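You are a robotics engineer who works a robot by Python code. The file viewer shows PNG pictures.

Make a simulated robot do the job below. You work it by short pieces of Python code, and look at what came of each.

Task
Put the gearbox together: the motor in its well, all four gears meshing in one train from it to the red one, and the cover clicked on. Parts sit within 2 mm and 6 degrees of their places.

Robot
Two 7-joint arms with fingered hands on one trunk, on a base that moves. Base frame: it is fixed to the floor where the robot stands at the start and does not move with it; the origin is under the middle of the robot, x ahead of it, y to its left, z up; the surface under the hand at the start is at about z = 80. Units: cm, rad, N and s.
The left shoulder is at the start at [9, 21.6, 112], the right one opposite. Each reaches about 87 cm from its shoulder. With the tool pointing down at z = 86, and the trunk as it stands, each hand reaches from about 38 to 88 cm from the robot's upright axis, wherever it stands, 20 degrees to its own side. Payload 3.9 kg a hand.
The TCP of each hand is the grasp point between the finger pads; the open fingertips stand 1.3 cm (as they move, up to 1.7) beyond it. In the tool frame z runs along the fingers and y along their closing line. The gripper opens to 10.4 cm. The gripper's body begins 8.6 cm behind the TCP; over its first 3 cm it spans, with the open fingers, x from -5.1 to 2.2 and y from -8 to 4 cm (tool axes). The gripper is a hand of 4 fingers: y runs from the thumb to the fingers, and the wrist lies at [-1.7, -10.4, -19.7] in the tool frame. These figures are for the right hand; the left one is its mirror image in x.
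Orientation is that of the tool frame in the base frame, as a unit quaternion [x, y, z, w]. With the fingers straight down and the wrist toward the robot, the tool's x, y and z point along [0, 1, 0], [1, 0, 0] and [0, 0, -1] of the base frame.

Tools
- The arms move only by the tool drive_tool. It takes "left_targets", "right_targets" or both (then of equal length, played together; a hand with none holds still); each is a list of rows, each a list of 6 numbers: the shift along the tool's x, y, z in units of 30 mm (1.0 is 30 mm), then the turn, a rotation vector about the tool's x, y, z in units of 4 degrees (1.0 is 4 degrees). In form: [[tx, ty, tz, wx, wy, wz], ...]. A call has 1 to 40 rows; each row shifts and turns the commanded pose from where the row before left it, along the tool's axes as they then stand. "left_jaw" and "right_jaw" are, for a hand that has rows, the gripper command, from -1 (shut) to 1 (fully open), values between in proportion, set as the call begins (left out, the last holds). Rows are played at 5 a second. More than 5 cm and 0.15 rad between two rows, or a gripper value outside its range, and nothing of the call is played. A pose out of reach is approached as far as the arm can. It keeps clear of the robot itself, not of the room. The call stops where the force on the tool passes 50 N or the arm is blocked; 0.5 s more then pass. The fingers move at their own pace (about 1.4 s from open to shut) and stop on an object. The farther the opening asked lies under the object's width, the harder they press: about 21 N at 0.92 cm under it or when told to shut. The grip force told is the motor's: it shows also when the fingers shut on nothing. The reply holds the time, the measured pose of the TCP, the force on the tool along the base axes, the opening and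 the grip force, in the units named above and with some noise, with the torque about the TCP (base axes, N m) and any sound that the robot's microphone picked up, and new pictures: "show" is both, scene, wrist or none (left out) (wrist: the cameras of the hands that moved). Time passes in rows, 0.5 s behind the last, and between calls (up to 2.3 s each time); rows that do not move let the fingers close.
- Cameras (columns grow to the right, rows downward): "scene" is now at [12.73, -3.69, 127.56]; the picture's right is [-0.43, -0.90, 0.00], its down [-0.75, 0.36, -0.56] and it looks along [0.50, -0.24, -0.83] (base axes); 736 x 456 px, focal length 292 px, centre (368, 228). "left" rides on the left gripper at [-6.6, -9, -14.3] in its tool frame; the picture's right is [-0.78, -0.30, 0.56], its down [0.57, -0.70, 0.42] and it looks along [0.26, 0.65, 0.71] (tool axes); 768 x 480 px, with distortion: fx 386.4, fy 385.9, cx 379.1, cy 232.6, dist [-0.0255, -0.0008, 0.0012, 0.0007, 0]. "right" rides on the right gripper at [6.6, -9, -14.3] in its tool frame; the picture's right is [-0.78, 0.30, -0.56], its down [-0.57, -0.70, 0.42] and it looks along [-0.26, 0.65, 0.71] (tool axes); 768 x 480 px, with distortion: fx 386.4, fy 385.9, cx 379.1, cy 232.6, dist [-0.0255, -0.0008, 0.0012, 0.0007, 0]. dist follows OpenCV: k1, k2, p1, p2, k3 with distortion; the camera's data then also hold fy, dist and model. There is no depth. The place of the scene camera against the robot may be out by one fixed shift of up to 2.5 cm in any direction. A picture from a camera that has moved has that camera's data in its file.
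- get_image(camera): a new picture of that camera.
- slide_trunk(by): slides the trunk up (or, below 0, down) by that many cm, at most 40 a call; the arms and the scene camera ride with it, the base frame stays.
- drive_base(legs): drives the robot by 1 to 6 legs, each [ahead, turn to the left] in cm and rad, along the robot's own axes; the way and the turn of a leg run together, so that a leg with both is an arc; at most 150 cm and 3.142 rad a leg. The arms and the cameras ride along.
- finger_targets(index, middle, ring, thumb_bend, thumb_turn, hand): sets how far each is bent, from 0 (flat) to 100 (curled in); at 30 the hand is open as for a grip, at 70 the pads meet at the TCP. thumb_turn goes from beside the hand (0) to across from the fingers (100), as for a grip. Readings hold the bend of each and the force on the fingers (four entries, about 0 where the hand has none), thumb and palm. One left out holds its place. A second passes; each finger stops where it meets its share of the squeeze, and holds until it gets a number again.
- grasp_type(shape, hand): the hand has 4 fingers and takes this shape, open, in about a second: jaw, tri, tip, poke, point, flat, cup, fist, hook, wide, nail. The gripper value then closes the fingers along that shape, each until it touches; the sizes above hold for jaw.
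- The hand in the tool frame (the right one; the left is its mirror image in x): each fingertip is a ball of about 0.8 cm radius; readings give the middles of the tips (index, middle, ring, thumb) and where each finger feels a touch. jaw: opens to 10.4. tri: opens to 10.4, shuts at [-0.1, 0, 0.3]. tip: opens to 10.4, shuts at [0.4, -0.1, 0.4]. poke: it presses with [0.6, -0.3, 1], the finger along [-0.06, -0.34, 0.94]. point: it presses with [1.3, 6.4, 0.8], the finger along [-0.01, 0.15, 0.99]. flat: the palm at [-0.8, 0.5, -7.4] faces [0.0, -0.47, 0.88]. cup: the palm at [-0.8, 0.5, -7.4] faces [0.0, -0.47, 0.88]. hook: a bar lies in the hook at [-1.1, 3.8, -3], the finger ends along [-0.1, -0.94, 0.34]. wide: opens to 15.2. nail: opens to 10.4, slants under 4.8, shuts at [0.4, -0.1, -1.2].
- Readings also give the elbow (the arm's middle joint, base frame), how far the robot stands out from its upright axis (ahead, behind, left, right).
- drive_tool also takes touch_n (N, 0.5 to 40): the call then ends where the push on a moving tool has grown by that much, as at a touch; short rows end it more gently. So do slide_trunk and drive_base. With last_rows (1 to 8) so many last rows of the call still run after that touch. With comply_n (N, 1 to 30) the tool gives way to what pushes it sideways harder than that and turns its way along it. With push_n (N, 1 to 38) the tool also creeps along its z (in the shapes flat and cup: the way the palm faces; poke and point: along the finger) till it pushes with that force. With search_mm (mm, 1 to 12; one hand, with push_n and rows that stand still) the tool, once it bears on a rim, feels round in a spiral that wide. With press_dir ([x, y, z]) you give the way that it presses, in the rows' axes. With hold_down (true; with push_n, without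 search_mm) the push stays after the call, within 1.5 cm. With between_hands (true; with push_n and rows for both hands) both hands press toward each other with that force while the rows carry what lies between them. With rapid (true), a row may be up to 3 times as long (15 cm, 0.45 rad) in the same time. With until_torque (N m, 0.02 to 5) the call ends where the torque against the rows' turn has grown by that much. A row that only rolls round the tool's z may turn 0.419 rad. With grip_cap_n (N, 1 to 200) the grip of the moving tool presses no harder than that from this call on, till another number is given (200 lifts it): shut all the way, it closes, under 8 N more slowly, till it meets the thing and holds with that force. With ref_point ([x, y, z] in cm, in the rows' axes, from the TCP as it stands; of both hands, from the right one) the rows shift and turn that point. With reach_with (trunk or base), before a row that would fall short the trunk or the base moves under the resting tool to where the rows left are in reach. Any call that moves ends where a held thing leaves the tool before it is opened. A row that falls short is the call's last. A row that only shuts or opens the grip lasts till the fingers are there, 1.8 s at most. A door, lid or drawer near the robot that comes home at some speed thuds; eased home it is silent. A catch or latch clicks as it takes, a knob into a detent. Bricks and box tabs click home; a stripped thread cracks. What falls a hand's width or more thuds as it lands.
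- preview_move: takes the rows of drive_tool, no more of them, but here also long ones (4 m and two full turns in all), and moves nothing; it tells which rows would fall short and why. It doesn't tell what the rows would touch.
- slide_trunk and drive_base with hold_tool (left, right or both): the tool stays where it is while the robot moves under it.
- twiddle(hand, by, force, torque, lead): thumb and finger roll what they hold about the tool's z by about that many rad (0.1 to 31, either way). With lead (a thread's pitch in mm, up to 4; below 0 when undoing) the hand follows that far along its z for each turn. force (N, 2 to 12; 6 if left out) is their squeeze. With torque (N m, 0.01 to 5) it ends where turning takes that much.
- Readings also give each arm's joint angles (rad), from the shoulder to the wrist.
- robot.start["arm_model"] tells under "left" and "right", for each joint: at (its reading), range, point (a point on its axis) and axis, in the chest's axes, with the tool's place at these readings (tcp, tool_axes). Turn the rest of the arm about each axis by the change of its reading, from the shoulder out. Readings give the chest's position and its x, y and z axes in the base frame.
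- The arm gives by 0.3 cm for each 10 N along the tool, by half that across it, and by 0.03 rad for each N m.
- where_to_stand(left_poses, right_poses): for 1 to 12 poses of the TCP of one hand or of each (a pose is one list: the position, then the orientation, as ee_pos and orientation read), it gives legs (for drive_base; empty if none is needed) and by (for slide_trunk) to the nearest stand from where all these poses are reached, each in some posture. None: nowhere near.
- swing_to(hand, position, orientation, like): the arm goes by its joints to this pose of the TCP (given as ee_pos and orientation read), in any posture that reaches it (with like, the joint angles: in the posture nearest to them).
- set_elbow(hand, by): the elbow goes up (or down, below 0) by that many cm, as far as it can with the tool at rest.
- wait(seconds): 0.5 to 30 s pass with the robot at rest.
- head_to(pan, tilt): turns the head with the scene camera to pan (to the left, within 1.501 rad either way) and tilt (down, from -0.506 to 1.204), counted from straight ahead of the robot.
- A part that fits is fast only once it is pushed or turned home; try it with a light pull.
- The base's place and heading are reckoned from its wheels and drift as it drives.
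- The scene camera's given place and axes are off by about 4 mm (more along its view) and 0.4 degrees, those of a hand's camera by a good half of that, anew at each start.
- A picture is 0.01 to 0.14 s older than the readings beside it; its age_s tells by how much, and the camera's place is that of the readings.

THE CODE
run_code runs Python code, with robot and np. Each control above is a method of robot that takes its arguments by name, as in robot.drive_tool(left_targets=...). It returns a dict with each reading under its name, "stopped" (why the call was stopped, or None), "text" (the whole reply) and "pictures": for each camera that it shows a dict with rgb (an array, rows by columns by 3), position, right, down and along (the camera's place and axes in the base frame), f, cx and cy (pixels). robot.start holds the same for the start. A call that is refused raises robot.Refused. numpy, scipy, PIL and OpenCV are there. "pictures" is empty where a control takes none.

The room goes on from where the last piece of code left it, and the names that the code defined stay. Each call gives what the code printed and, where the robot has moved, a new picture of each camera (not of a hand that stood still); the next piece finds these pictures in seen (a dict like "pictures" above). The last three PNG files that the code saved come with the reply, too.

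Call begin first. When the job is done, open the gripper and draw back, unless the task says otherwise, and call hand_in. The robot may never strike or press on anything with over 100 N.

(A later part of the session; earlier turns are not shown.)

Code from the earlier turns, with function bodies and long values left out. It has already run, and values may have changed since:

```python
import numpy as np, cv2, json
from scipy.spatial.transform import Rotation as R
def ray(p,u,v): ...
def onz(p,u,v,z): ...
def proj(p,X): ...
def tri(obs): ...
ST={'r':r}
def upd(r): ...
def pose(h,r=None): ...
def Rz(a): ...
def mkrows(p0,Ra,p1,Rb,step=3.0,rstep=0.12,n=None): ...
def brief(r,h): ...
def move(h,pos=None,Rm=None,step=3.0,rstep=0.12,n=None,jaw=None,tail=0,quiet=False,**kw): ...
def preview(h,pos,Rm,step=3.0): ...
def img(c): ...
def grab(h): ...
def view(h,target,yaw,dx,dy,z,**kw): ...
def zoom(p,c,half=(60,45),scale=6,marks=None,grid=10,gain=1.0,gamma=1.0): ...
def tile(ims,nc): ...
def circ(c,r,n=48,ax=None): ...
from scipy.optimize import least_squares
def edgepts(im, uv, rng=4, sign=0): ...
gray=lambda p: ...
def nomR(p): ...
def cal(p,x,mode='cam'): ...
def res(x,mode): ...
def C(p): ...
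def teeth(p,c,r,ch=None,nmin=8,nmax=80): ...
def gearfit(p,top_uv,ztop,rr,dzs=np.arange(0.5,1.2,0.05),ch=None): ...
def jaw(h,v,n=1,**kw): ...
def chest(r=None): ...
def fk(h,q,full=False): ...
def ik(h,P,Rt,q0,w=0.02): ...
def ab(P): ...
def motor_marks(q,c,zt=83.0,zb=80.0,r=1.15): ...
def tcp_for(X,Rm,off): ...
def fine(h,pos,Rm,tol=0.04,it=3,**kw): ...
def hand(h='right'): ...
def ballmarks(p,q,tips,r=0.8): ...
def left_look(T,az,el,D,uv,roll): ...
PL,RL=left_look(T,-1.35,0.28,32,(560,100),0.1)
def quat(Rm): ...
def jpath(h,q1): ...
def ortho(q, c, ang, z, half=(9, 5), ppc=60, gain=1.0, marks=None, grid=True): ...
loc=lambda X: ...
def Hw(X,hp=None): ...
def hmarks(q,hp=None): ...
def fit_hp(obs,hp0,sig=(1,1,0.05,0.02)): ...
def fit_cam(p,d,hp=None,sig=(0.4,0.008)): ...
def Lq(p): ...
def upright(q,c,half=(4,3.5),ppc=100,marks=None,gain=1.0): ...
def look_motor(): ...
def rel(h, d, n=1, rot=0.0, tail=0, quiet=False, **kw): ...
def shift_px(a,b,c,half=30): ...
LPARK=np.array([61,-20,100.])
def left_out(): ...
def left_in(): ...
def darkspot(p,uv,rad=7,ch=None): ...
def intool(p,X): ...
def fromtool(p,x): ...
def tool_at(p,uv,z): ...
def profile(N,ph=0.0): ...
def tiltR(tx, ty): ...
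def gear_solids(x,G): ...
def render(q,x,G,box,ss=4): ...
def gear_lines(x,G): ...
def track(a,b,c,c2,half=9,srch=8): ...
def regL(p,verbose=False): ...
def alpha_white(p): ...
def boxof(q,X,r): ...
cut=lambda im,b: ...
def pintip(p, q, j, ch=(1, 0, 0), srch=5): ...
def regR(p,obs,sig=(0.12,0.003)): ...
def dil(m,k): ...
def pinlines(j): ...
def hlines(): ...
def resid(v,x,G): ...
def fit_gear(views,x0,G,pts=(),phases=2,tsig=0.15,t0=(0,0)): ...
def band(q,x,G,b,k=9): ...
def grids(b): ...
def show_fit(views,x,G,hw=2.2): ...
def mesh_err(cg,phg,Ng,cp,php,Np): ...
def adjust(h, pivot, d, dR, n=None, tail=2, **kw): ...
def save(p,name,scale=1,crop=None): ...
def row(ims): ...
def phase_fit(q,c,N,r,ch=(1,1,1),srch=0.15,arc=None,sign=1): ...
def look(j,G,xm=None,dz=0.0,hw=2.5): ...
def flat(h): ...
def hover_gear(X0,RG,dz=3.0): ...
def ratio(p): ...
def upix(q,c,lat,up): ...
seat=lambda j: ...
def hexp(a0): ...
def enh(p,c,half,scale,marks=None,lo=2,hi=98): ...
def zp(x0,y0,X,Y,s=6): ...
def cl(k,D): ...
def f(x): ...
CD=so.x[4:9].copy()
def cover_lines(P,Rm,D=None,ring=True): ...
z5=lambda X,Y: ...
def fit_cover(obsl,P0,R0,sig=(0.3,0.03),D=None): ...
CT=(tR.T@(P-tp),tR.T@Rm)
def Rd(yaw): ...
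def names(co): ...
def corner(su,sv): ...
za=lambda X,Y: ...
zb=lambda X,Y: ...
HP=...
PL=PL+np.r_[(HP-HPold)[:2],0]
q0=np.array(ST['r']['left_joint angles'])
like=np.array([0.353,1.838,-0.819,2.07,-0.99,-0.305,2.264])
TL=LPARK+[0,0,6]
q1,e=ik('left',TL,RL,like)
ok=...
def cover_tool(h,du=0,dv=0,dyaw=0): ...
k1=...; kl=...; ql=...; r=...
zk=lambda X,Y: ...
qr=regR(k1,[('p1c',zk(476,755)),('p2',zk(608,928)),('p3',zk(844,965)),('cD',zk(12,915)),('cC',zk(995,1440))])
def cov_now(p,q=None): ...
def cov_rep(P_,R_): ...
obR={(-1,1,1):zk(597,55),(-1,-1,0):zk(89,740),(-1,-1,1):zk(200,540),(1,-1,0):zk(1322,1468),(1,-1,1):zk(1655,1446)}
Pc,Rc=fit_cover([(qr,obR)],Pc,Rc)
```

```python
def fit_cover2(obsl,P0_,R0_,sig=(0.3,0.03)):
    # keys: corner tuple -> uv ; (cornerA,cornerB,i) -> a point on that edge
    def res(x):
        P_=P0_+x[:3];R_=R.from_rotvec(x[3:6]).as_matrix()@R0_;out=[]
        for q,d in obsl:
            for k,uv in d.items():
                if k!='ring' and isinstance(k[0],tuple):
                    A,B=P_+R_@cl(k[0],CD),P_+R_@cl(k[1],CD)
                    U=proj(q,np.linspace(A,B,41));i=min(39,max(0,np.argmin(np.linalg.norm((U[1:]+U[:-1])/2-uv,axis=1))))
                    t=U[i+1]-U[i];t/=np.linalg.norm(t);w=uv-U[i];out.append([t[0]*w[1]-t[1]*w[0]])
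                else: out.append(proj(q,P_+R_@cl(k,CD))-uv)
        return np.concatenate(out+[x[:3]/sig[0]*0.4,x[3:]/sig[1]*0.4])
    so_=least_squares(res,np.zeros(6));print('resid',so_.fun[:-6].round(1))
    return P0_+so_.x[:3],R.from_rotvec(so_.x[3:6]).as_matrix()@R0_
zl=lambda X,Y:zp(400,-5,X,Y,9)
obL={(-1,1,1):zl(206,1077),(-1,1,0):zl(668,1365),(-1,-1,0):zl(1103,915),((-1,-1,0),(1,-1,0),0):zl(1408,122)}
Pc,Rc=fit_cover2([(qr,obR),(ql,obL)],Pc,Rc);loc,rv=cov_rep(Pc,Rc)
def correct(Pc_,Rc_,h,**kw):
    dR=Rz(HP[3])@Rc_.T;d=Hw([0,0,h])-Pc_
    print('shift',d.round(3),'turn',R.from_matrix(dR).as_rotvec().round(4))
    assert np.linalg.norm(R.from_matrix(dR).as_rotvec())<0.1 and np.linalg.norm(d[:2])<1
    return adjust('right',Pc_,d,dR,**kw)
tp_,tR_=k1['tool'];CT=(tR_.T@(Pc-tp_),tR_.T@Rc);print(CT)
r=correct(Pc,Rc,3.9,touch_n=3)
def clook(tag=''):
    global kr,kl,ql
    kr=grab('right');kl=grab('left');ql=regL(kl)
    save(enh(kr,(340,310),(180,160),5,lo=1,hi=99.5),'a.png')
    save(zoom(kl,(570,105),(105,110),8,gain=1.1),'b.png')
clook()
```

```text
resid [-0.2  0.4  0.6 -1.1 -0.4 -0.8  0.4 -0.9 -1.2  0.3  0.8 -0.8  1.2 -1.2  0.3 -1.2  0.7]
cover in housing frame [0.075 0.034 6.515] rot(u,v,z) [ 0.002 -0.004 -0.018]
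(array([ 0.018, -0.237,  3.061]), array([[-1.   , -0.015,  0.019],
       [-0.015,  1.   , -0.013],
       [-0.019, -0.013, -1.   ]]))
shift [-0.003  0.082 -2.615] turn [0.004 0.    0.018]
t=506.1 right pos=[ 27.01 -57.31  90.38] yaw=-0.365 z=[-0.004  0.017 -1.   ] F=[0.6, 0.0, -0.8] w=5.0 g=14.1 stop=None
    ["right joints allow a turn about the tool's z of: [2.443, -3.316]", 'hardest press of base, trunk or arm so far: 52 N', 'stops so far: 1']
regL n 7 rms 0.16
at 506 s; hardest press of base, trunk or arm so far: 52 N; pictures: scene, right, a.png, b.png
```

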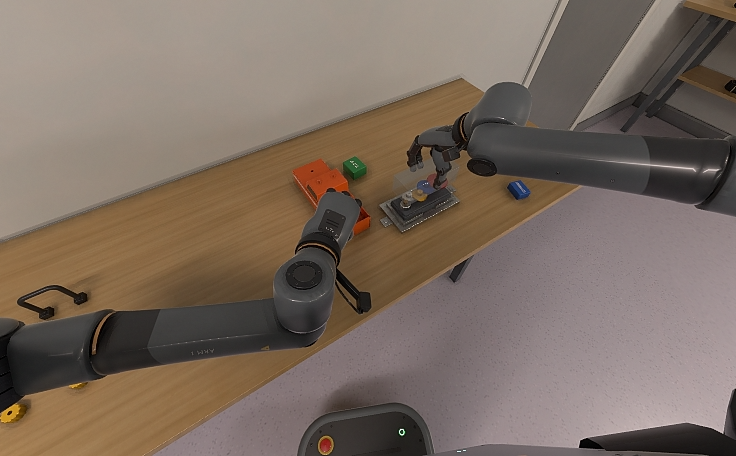

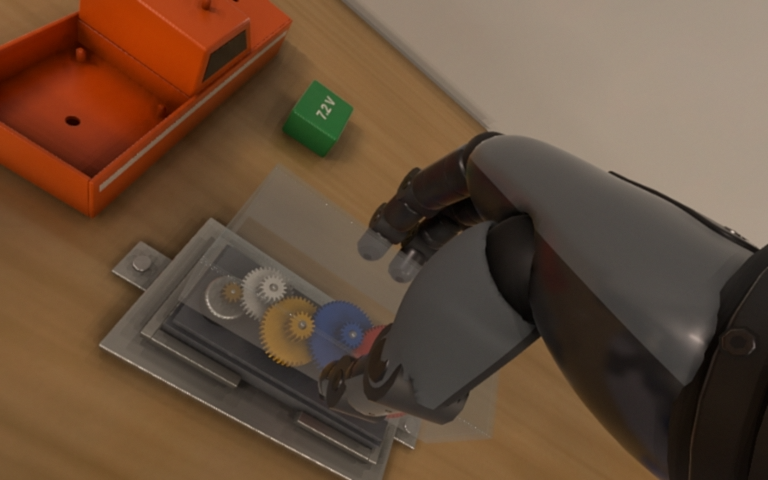

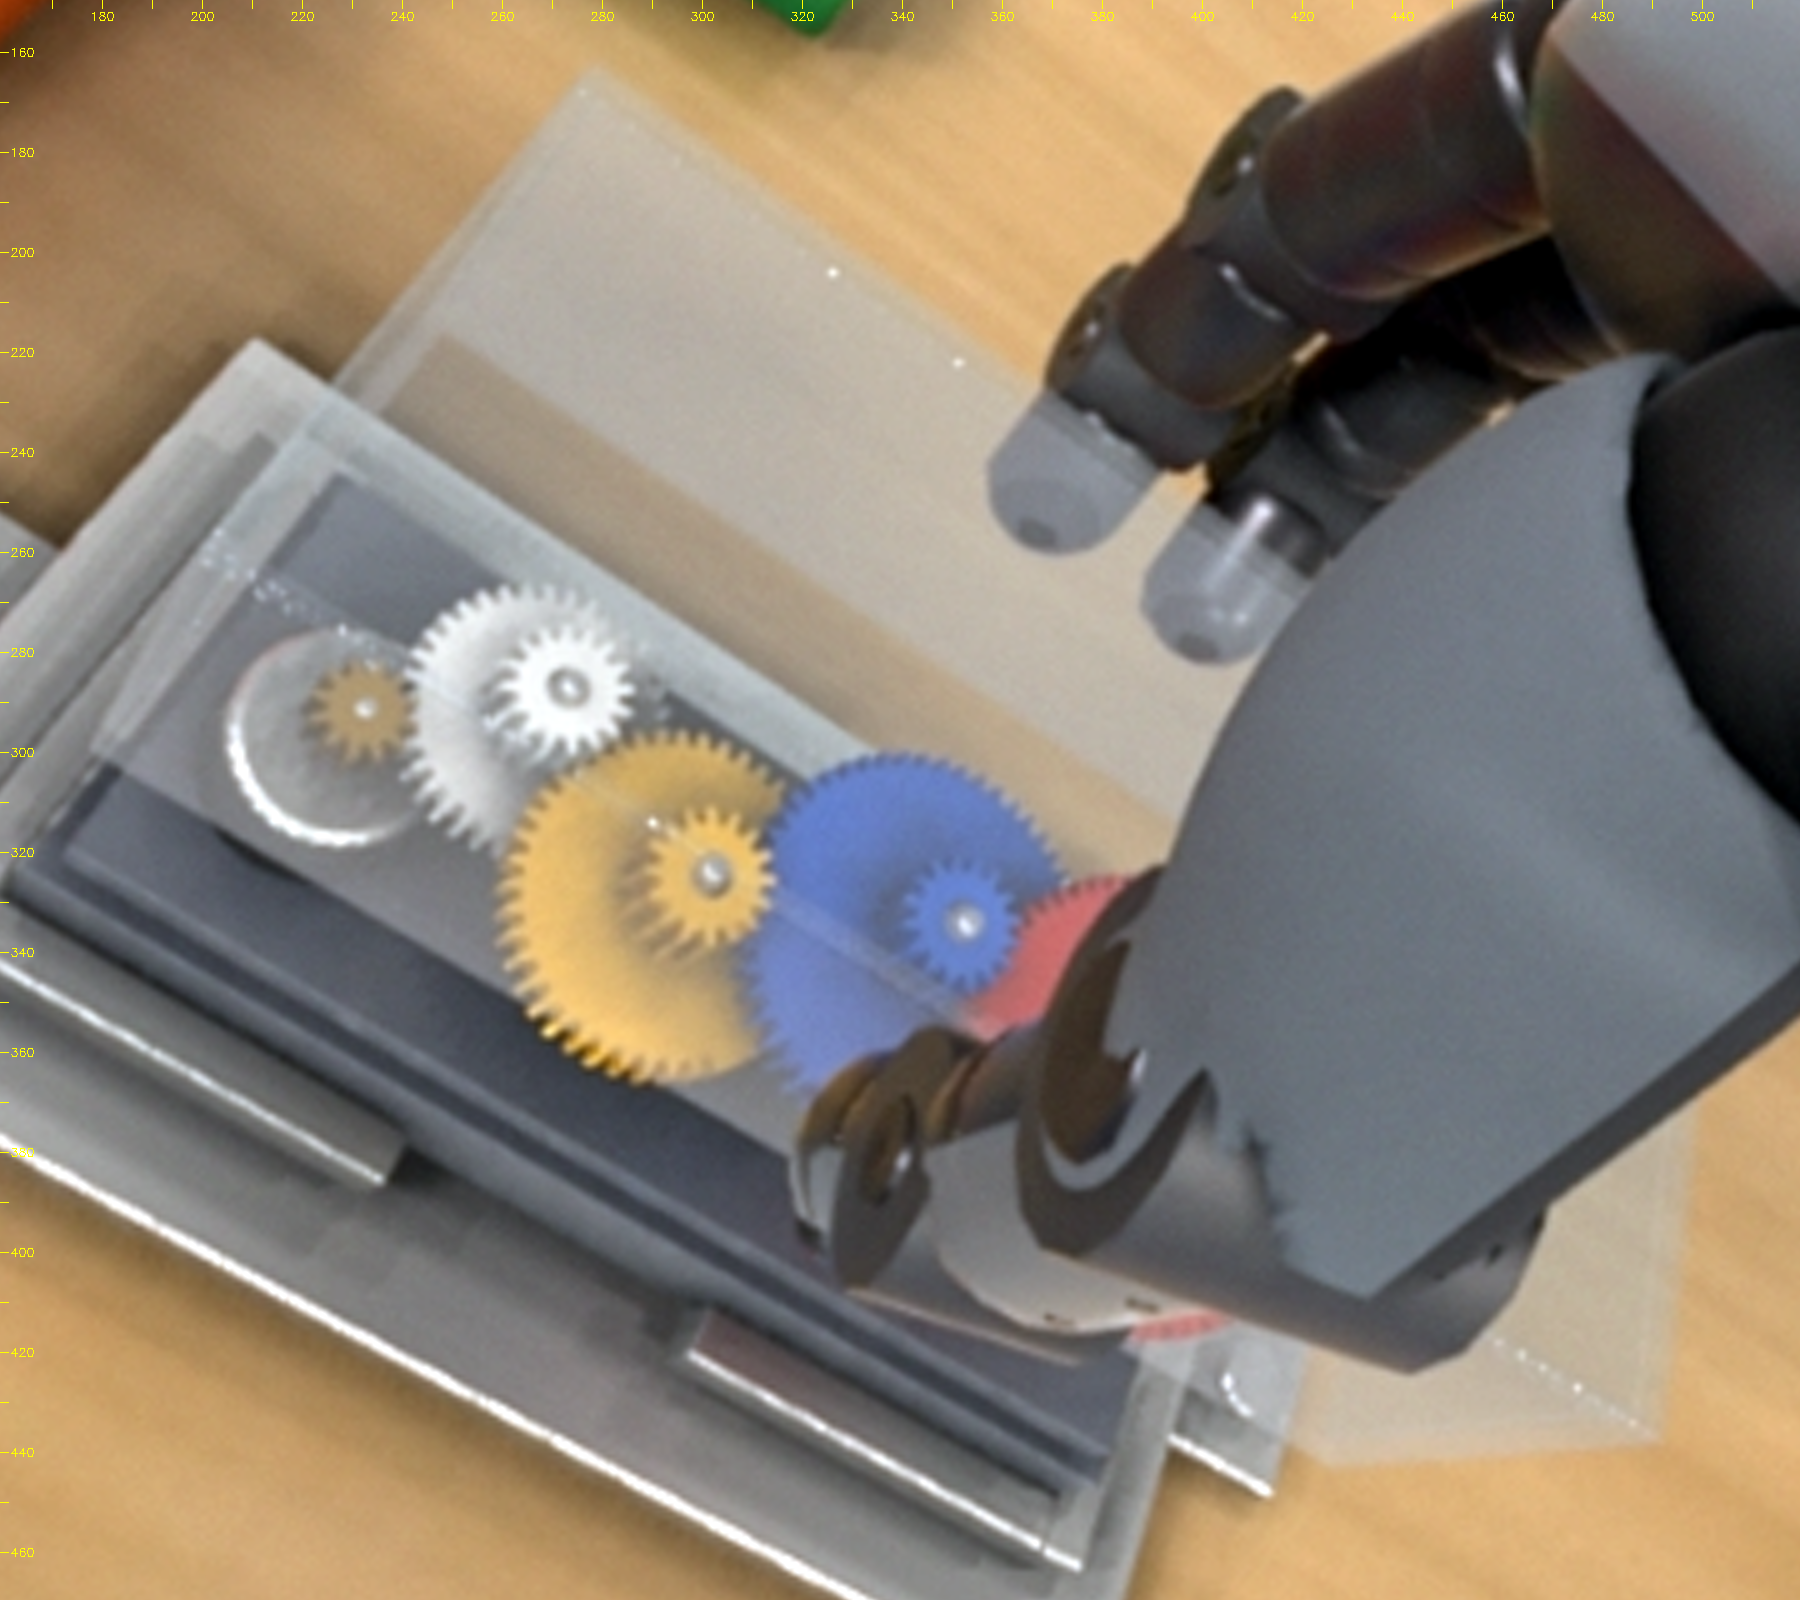

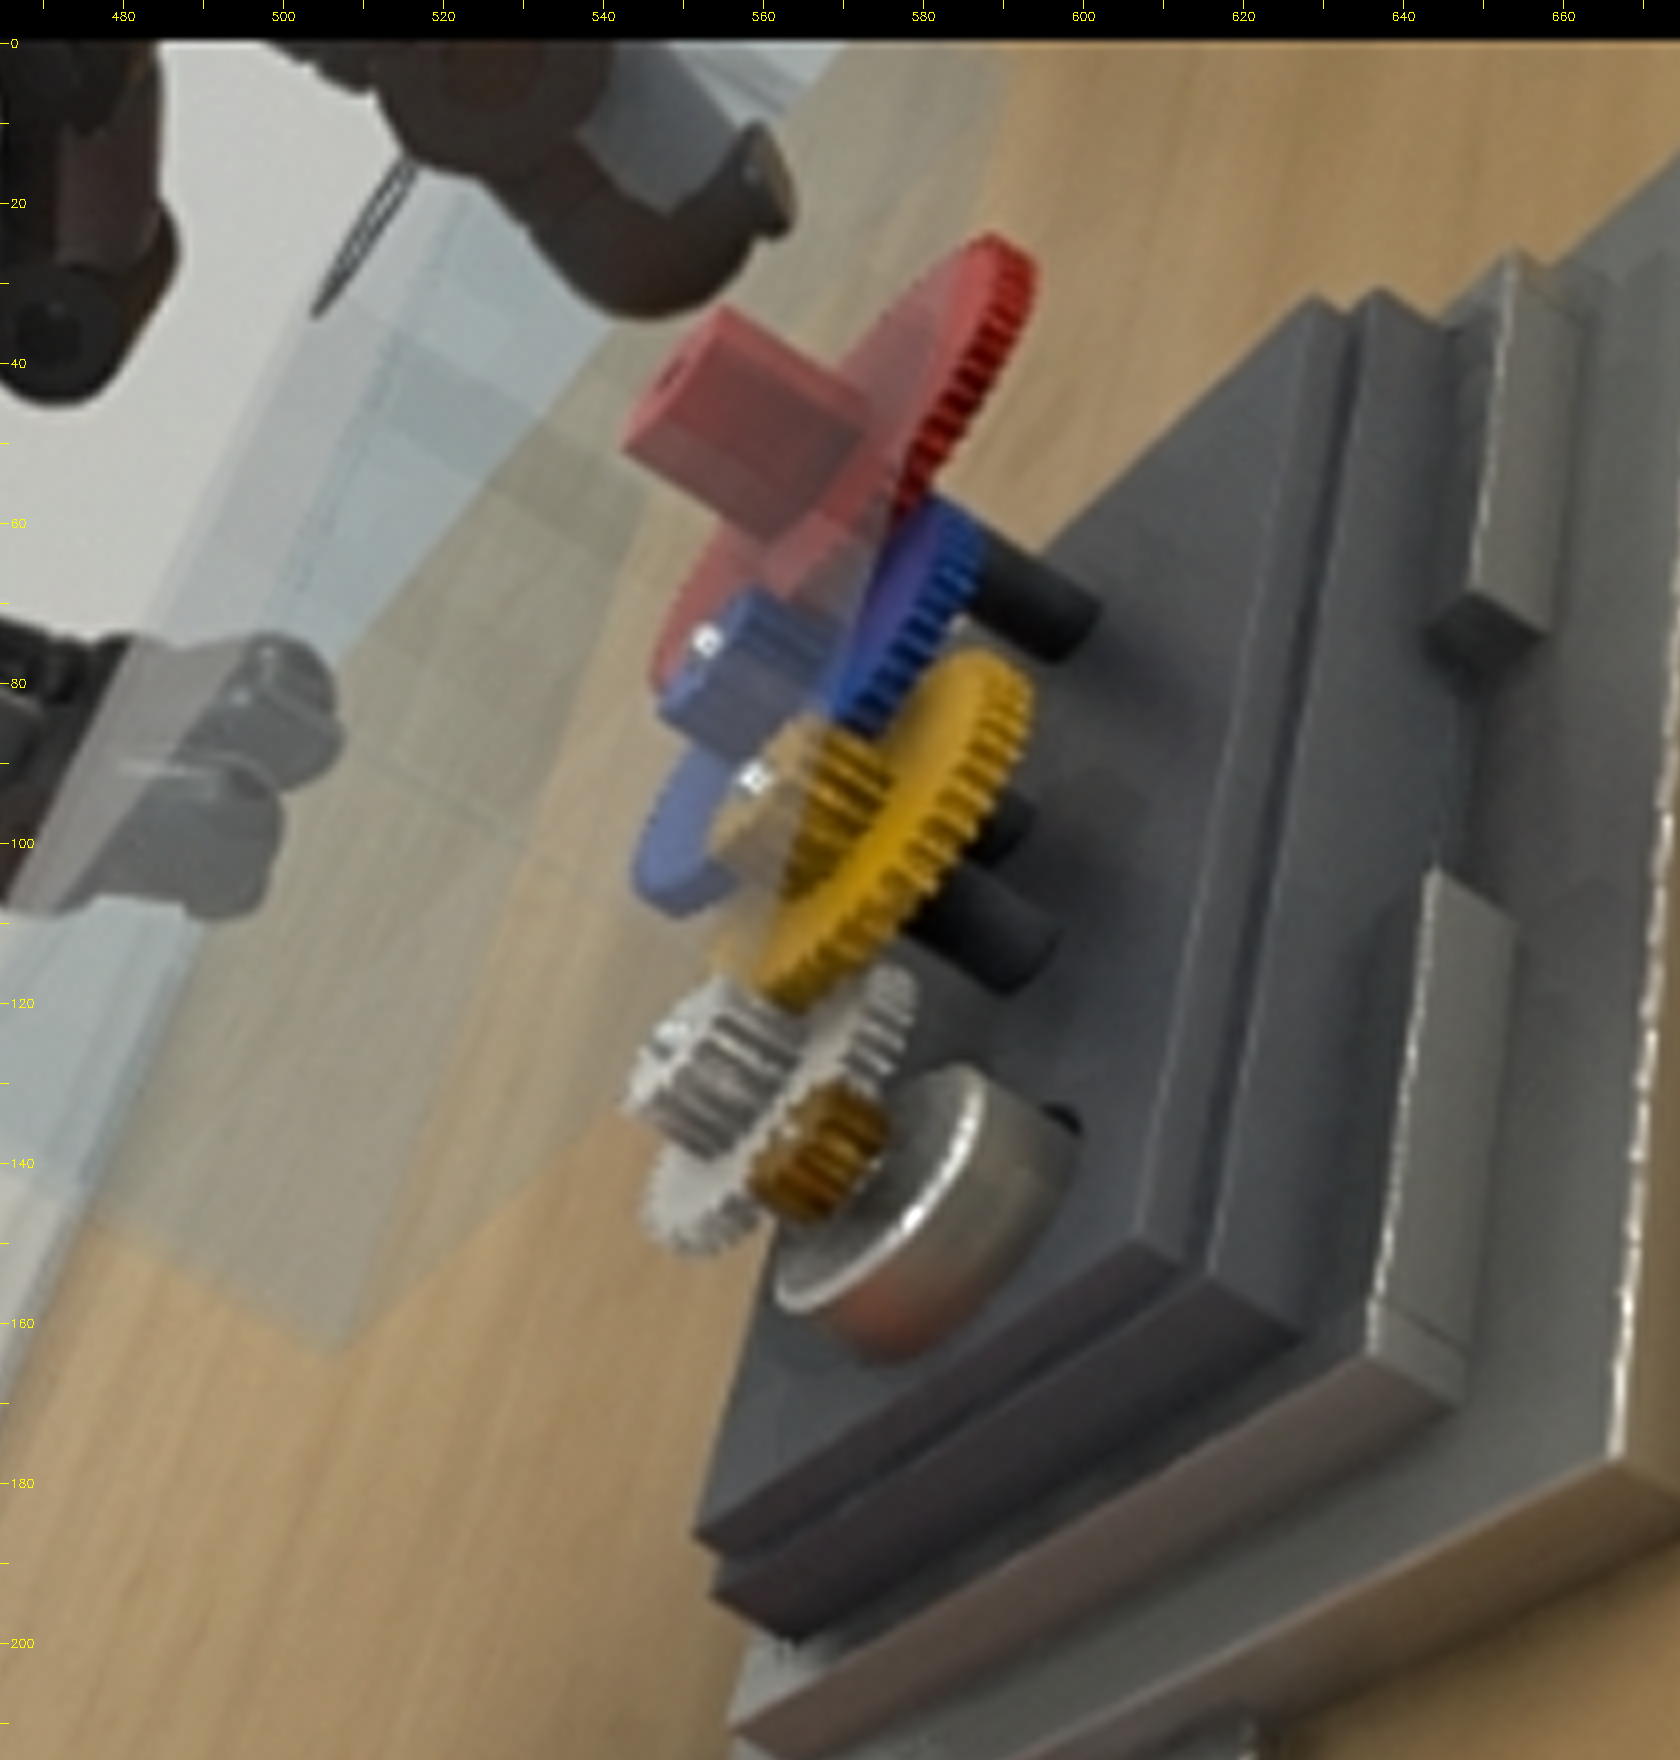

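```python
NB=((-1,-1,0),(1,-1,0));LB=((-1,-1,0),(-1,1,0));FV=((-1,1,0),(-1,1,1))
zl=lambda X,Y:zp(465,-5,X,Y,8)
qr=regR(kr,[('p1c',zk(570,688)),('p2',zk(713,875)),('p3',zk(965,922)),('cD',zk(64,850)),('cC',zk(1113,1442)),('cA',zk(340,472))])
Pc,Rc=cov_now(kr);cov_rep(Pc,Rc)
obR={(-1,1,1):zk(594,62),(-1,-1,0):zk(88,750),(1,-1,0):zk(1328,1468),(1,-1,1):zk(1661,1440),NB+(0,):zk(790,1157)}
obL={(-1,1,0):zl(333,1363),NB+(0,):zl(1012,55),NB+(1,):zl(805,800),NB+(2,):zl(880,530),LB+(0,):zl(560,1165),FV+(0,):zl(85,1225)}
P1_,R1_=fit_cover2([(qr,obR)],Pc,Rc);cov_rep(P1_,R1_)
Pc,Rc=fit_cover2([(qr,obR),(ql,obL)],Pc,Rc);loc,rv=cov_rep(Pc,Rc)
save(zoom(kl,(560,105),(115,110),8,[proj(ql,l) for l in cover_lines(Pc,Rc)+hlines()[:1]],gain=1.1),'b.png')
save(enh(kr,(340,310),(180,160),5,[proj(qr,l) for l in cover_lines(Pc,Rc)+hlines()[:1]],lo=1,hi=99.5),'a.png')
```

```text
regR rms 0.74 shift [0.068 0.034 0.143] [-0.018  0.004  0.003]
cover in housing frame [-0.242  0.123  3.975] rot(u,v,z) [ 0.004 -0.005  0.001]
resid [ 0.1  0.1 -0.1 -0.1  0.3 -0.2 -0.1  0.1 -0.2]
cover in housing frame [-0.06  -0.042  3.883] rot(u,v,z) [-0.029 -0.002  0.004]
resid [-0.3  0.1  0.1 -0.9  0.3 -0.1 -0.5 -0.   0.   0.8 -0.2  0.3 -0.1 -0.  -0.6 -1.1]
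cover in housing frame [-0.06  -0.019  3.856] rot(u,v,z) [-0.028 -0.009 -0.001]
at 506 s; hardest press of base, trunk or arm so far: 52 N; pictures: b.png, a.png
```

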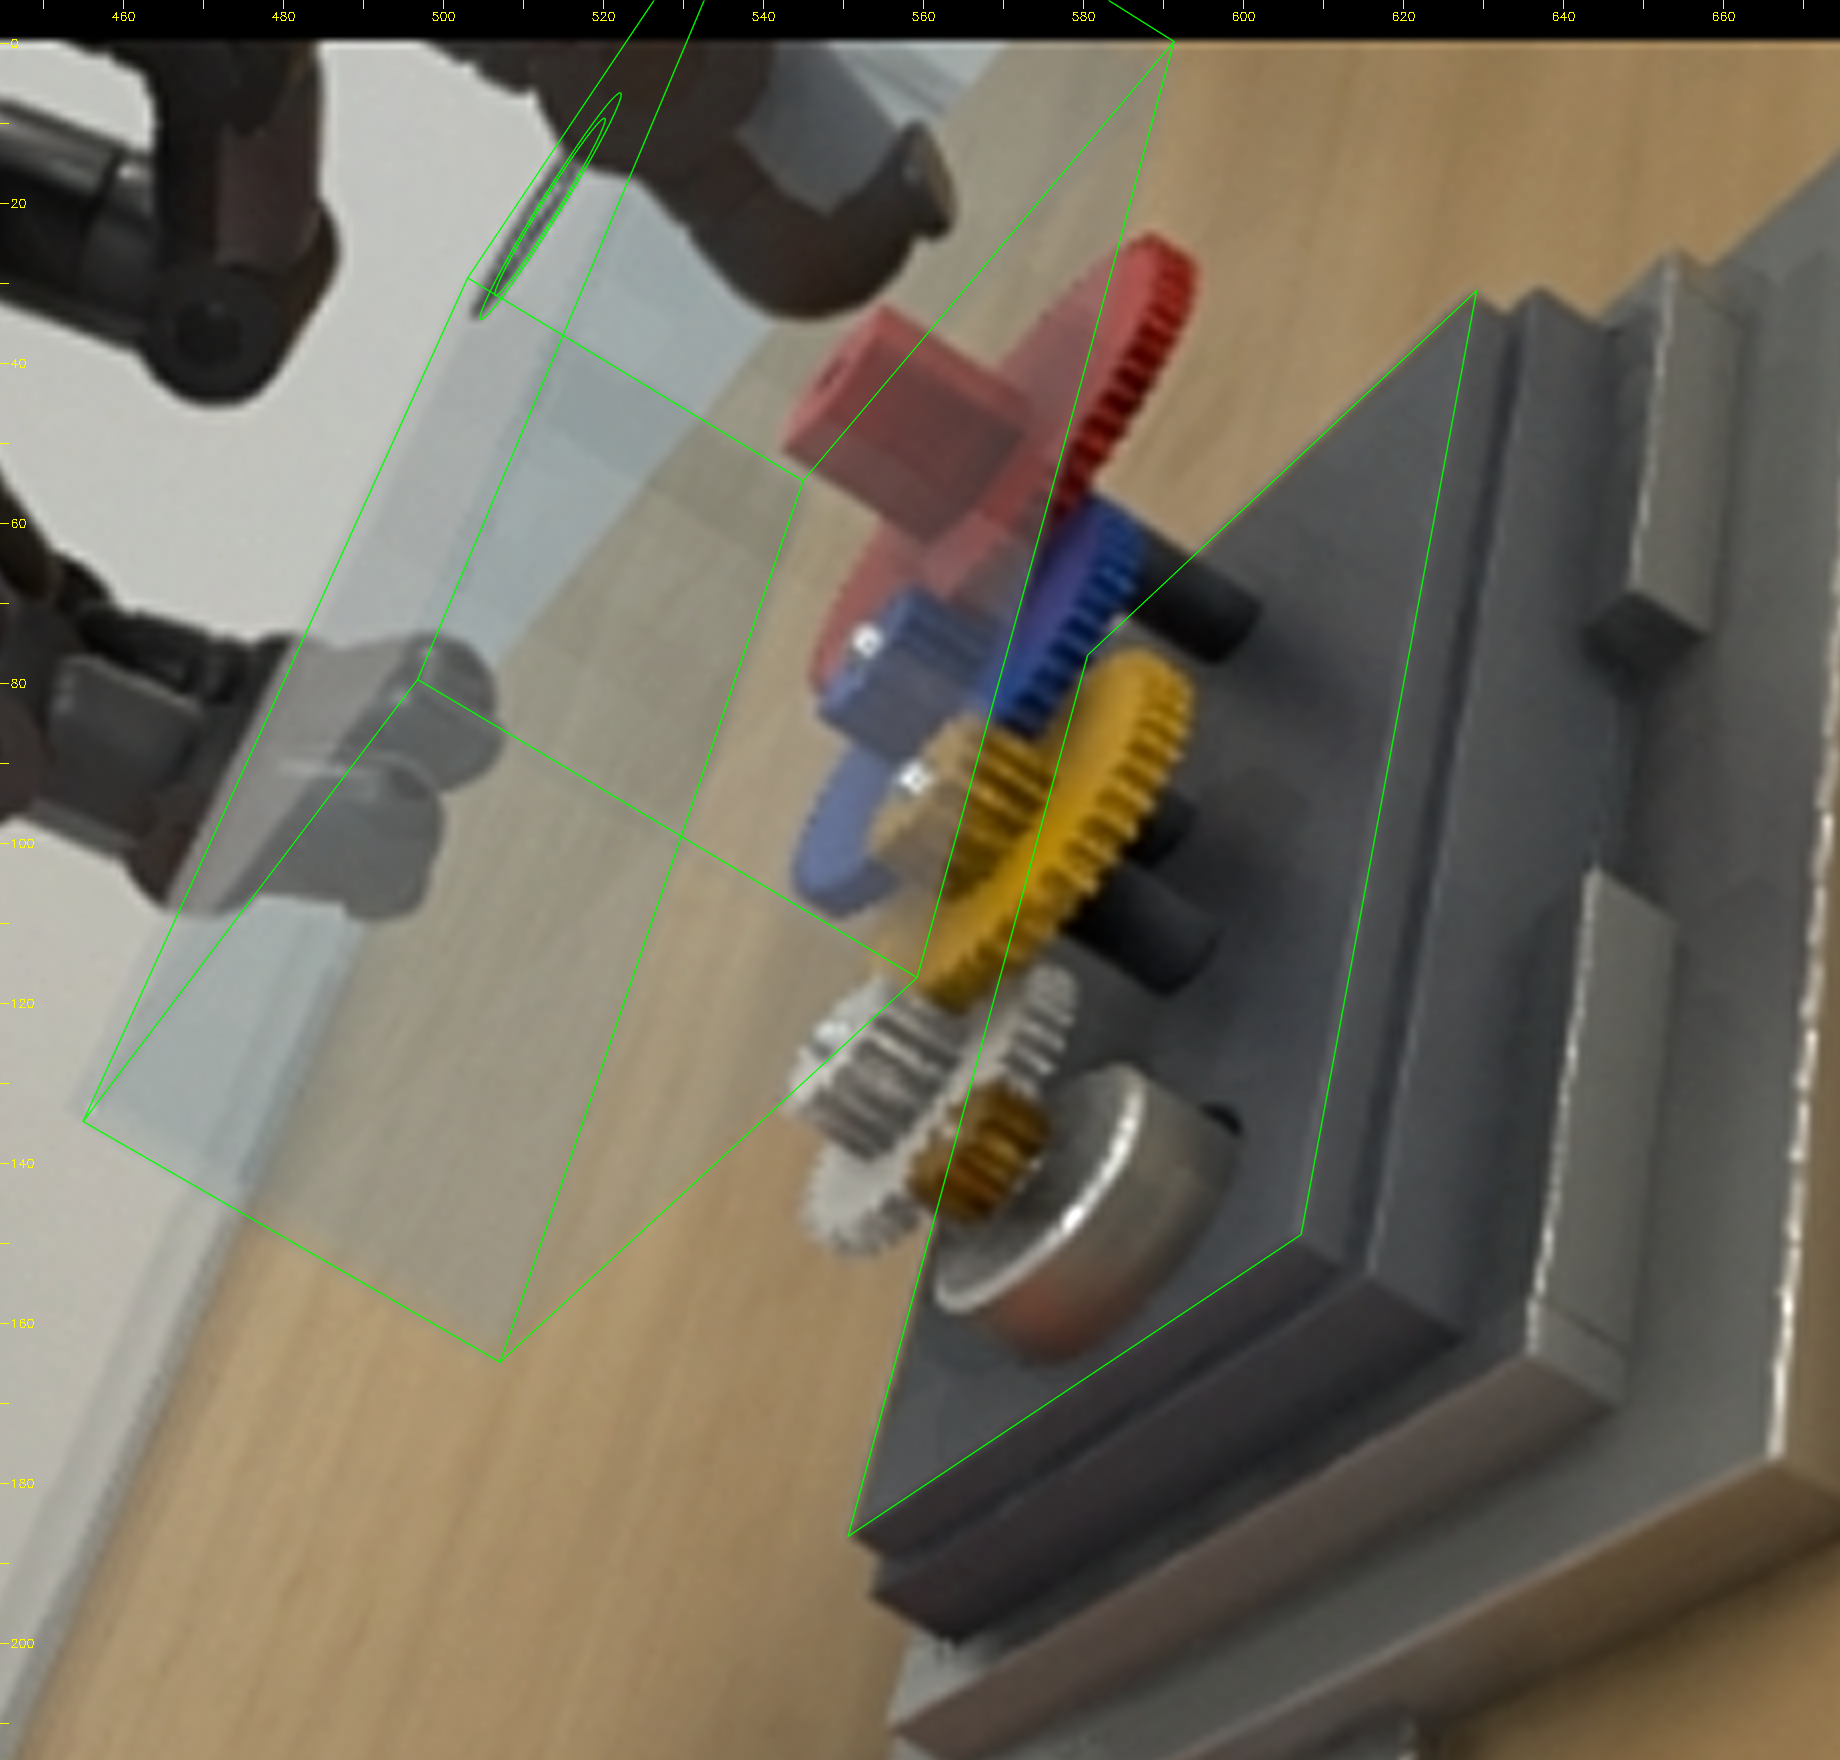

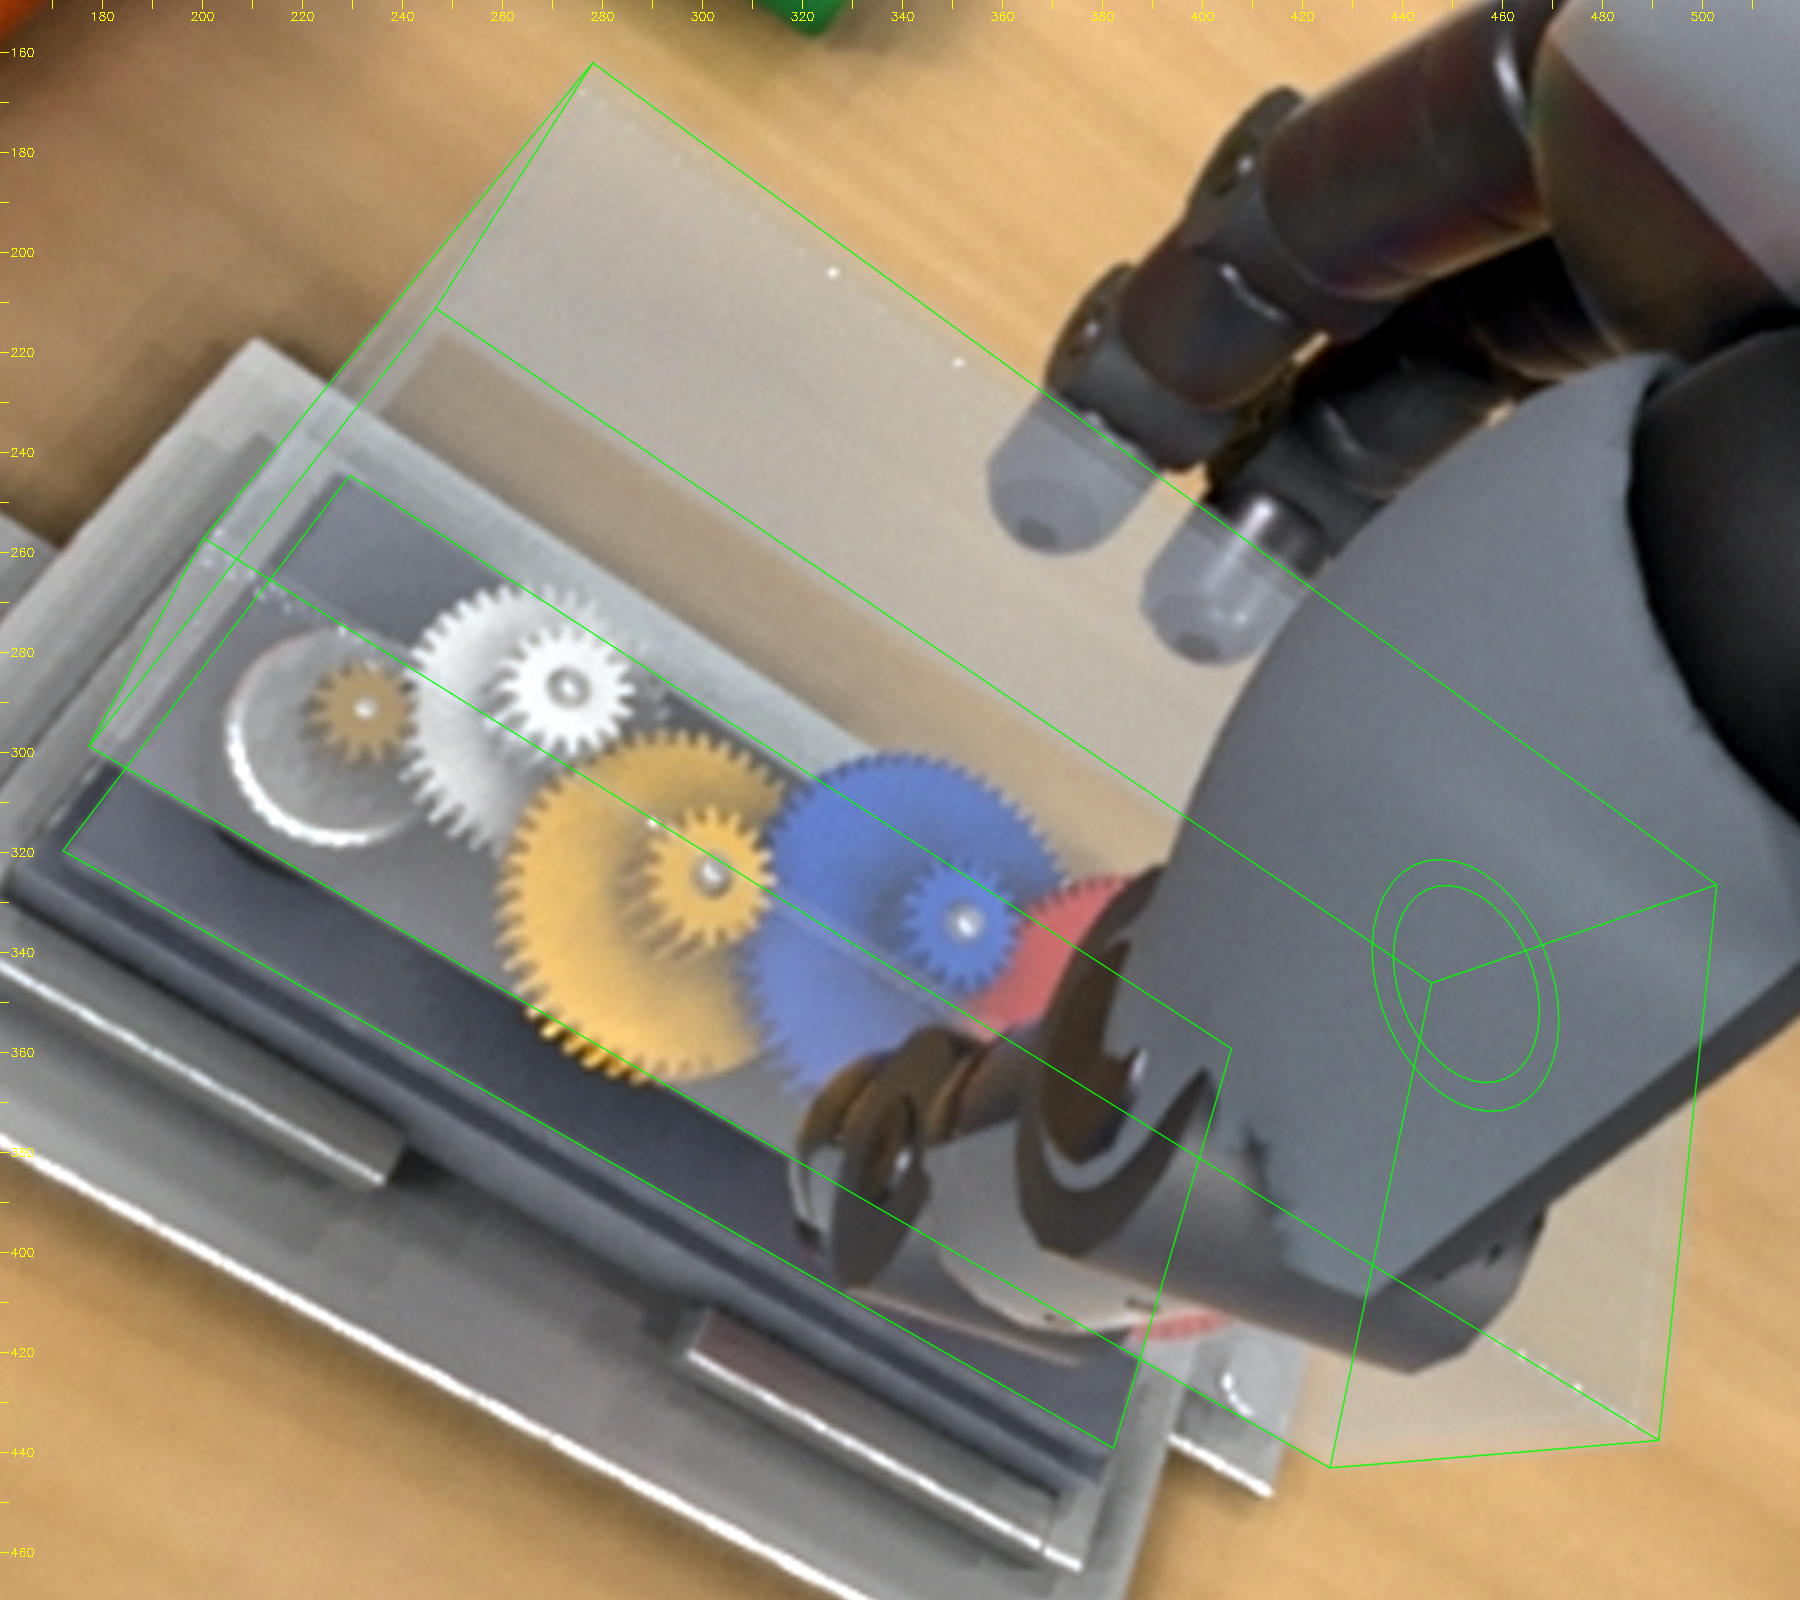

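```python
def edge_res(q,A,B,uv):
    U=proj(q,np.linspace(A,B,41));i=min(39,max(0,np.argmin(np.linalg.norm((U[1:]+U[:-1])/2-uv,axis=1))))
    t=U[i+1]-U[i];t/=np.linalg.norm(t);w=uv-U[i];return t[0]*w[1]-t[1]*w[0]
def bundle(kr_,hobs,obR_,ql_,obL_,P0_,R0_,wR=1,wL=1):
    q0_=C(kr_)
    def res(x):
        P_=P0_+x[:3];R_=R.from_rotvec(x[3:6]).as_matrix()@R0_;q_=cal(q0_,x[6:12],'cam');D=CD+np.r_[x[12:15],0,0];out=[]
        for X,uv in hobs: out.append(proj(q_,Hw(X))-uv)
        for q,d,w in ((q_,obR_,wR),(ql_,obL_,wL)):
            for k,uv in d.items():
                if k!='ring' and isinstance(k[0],tuple): out.append([w*edge_res(q,P_+R_@cl(k[0],D),P_+R_@cl(k[1],D),uv)])
                else: out.append(w*(proj(q,P_+R_@cl(k,D))-uv))
        return np.concatenate(out+[x[:3]/0.3*0.5,x[3:6]/0.04*0.5,x[6:9]/0.12*0.5,x[9:12]/0.004*0.5,x[12:15]/[0.03,0.02,0.08]*0.5])
    so_=least_squares(res,np.zeros(15));x=so_.x
    print('resid',so_.fun[:-15].round(1),'cam',x[6:12].round(3),'dD',x[12:].round(3))
    P_,R_=P0_+x[:3],R.from_rotvec(x[3:6]).as_matrix()@R0_;cov_rep(P_,R_)
    return P_,R_,cal(q0_,x[6:12],'cam')
zl2=lambda X,Y:zp(445,-5,X,Y,8)
FT=((-1,1,1),(1,1,1));LT=((-1,-1,1),(-1,1,1))
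obL2=dict(obL);obL2.update({(-1,1,1):zl2(68,1108),FT+(0,):zl2(292,637),FT+(1,):zl2(163,905),LT+(0,):zl2(215,912)})
obR2=dict(obR);obR2.update({FT+(0,):zk(1045,392),FT+(1,):zk(1215,507)})
hob=[('p1c',zk(570,688)),('p2',zk(713,875)),('p3',zk(965,922)),('cD',zk(64,850)),('cC',zk(1113,1442))]
Pi,Ri=cov_now(kr)
_=bundle(kr,hob,obR2,ql,obL2,Pi,Ri,1,0)
_=bundle(kr,hob,obR2,ql,obL2,Pi,Ri,0,1)
Pc,Rc,qr=bundle(kr,hob,obR2,ql,obL2,Pi,Ri)
```

```text
resid [ 0.4 -0.3 -0.3 -0.9 -0.3 -0.1  0.3  0.2 -0.   1.3 -0.1 -0.3  0.2 -0.1  0.2 -0.3  0.2  0.1 -0.2  0.4 -1.  -0.  -0.   0.   0.   0.  -0.  -0.   0.  -0.   0.
 -0.   0. ] cam [ 0.068 -0.003 -0.209 -0.011  0.005  0.005] dD [-0.013  0.01   0.062]
cover in housing frame [-0.072 -0.056  3.919] rot(u,v,z) [-0.018 -0.007  0.004]
resid [ 0.4 -0.3 -0.3 -0.9 -0.3 -0.1  0.3  0.2 -0.   1.3 -0.  -0.  -0.  -0.  -0.  -0.  -0.  -0.   0.   0.  -0.  -0.2  0.4 -0.  -0.2 -0.2 -0.7 -0.7 -0.3  0.5  0.2
 -0.1  0.3] cam [ 0.07  -0.004 -0.207 -0.011  0.005  0.005] dD [-0.    -0.005  0.104]
cover in housing frame [-0.195  0.006  3.853] rot(u,v,z) [-0.018  0.     0.014]
resid [ 0.4  0.1 -0.2 -0.7 -0.4  0.1  0.4  0.5  0.   1.3 -0.1 -0.6  0.1 -0.4 -0.2 -0.3  0.2 -0.1 -0.2  0.6 -0.9  0.2 -0.3  0.1 -0.3 -0.2 -0.8 -1.2  0.2  0.4  0.5
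 -0.2  0.6] cam [ 0.09  -0.054 -0.216 -0.013  0.004  0.006] dD [0.014 0.016 0.108]
cover in housing frame [-0.078 -0.029  3.876] rot(u,v,z) [-0.02  -0.008  0.001]
at 506 s; hardest press of base, trunk or arm so far: 52 N; pictures: none, as the robot has not moved
```

```python
CD[2]=4.58
r=correct(Pc,Rc,3.6,touch_n=2.5,tail=1)
if not r['stopped']:
    r=rel('right',[0,0,-3.1],n=16,touch_n=2.5,tail=2)
print(r.get('right_mean force'))
def clook():
    global kr,kl,ql
    kr=grab('right');kl=grab('left');ql=regL(kl)
    save(enh(kr,(340,310),(180,160),5,lo=1,hi=99.5),'a.png')
    save(zoom(kl,(575,110),(100,110),8,gain=1.1),'b.png')
clook()
```

```text
shift [-0.002 -0.084 -0.276] turn [ 0.    -0.021 -0.001]
t=507.0 right pos=[ 26.81 -57.41  90.16] yaw=-0.363 z=[ 0.013  0.024 -1.   ] F=[0.3, 0.0, 0.1] w=5.0 g=13.7 stop=None
    ["right joints allow a turn about the tool's z of: [2.443, -3.316]", 'hardest press of base, trunk or arm so far: 52 N', 'stops so far: 1']
t=511.1 right pos=[ 26.77 -57.61  87.09] yaw=-0.364 z=[ 0.014  0.022 -1.   ] F=[-0.9, -0.3, 1.7] w=5.01 g=13.6 stop=None
    ["right joints allow a turn about the tool's z of: [2.618, -3.142]", 'hardest press of base, trunk or arm so far: 52 N', 'stops so far: 1']
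[-0.37, -0.25, 1.66]
regL n 6 rms 0.05
at 511 s; hardest press of base, trunk or arm so far: 52 N; pictures: scene, right, a.png, b.png
```

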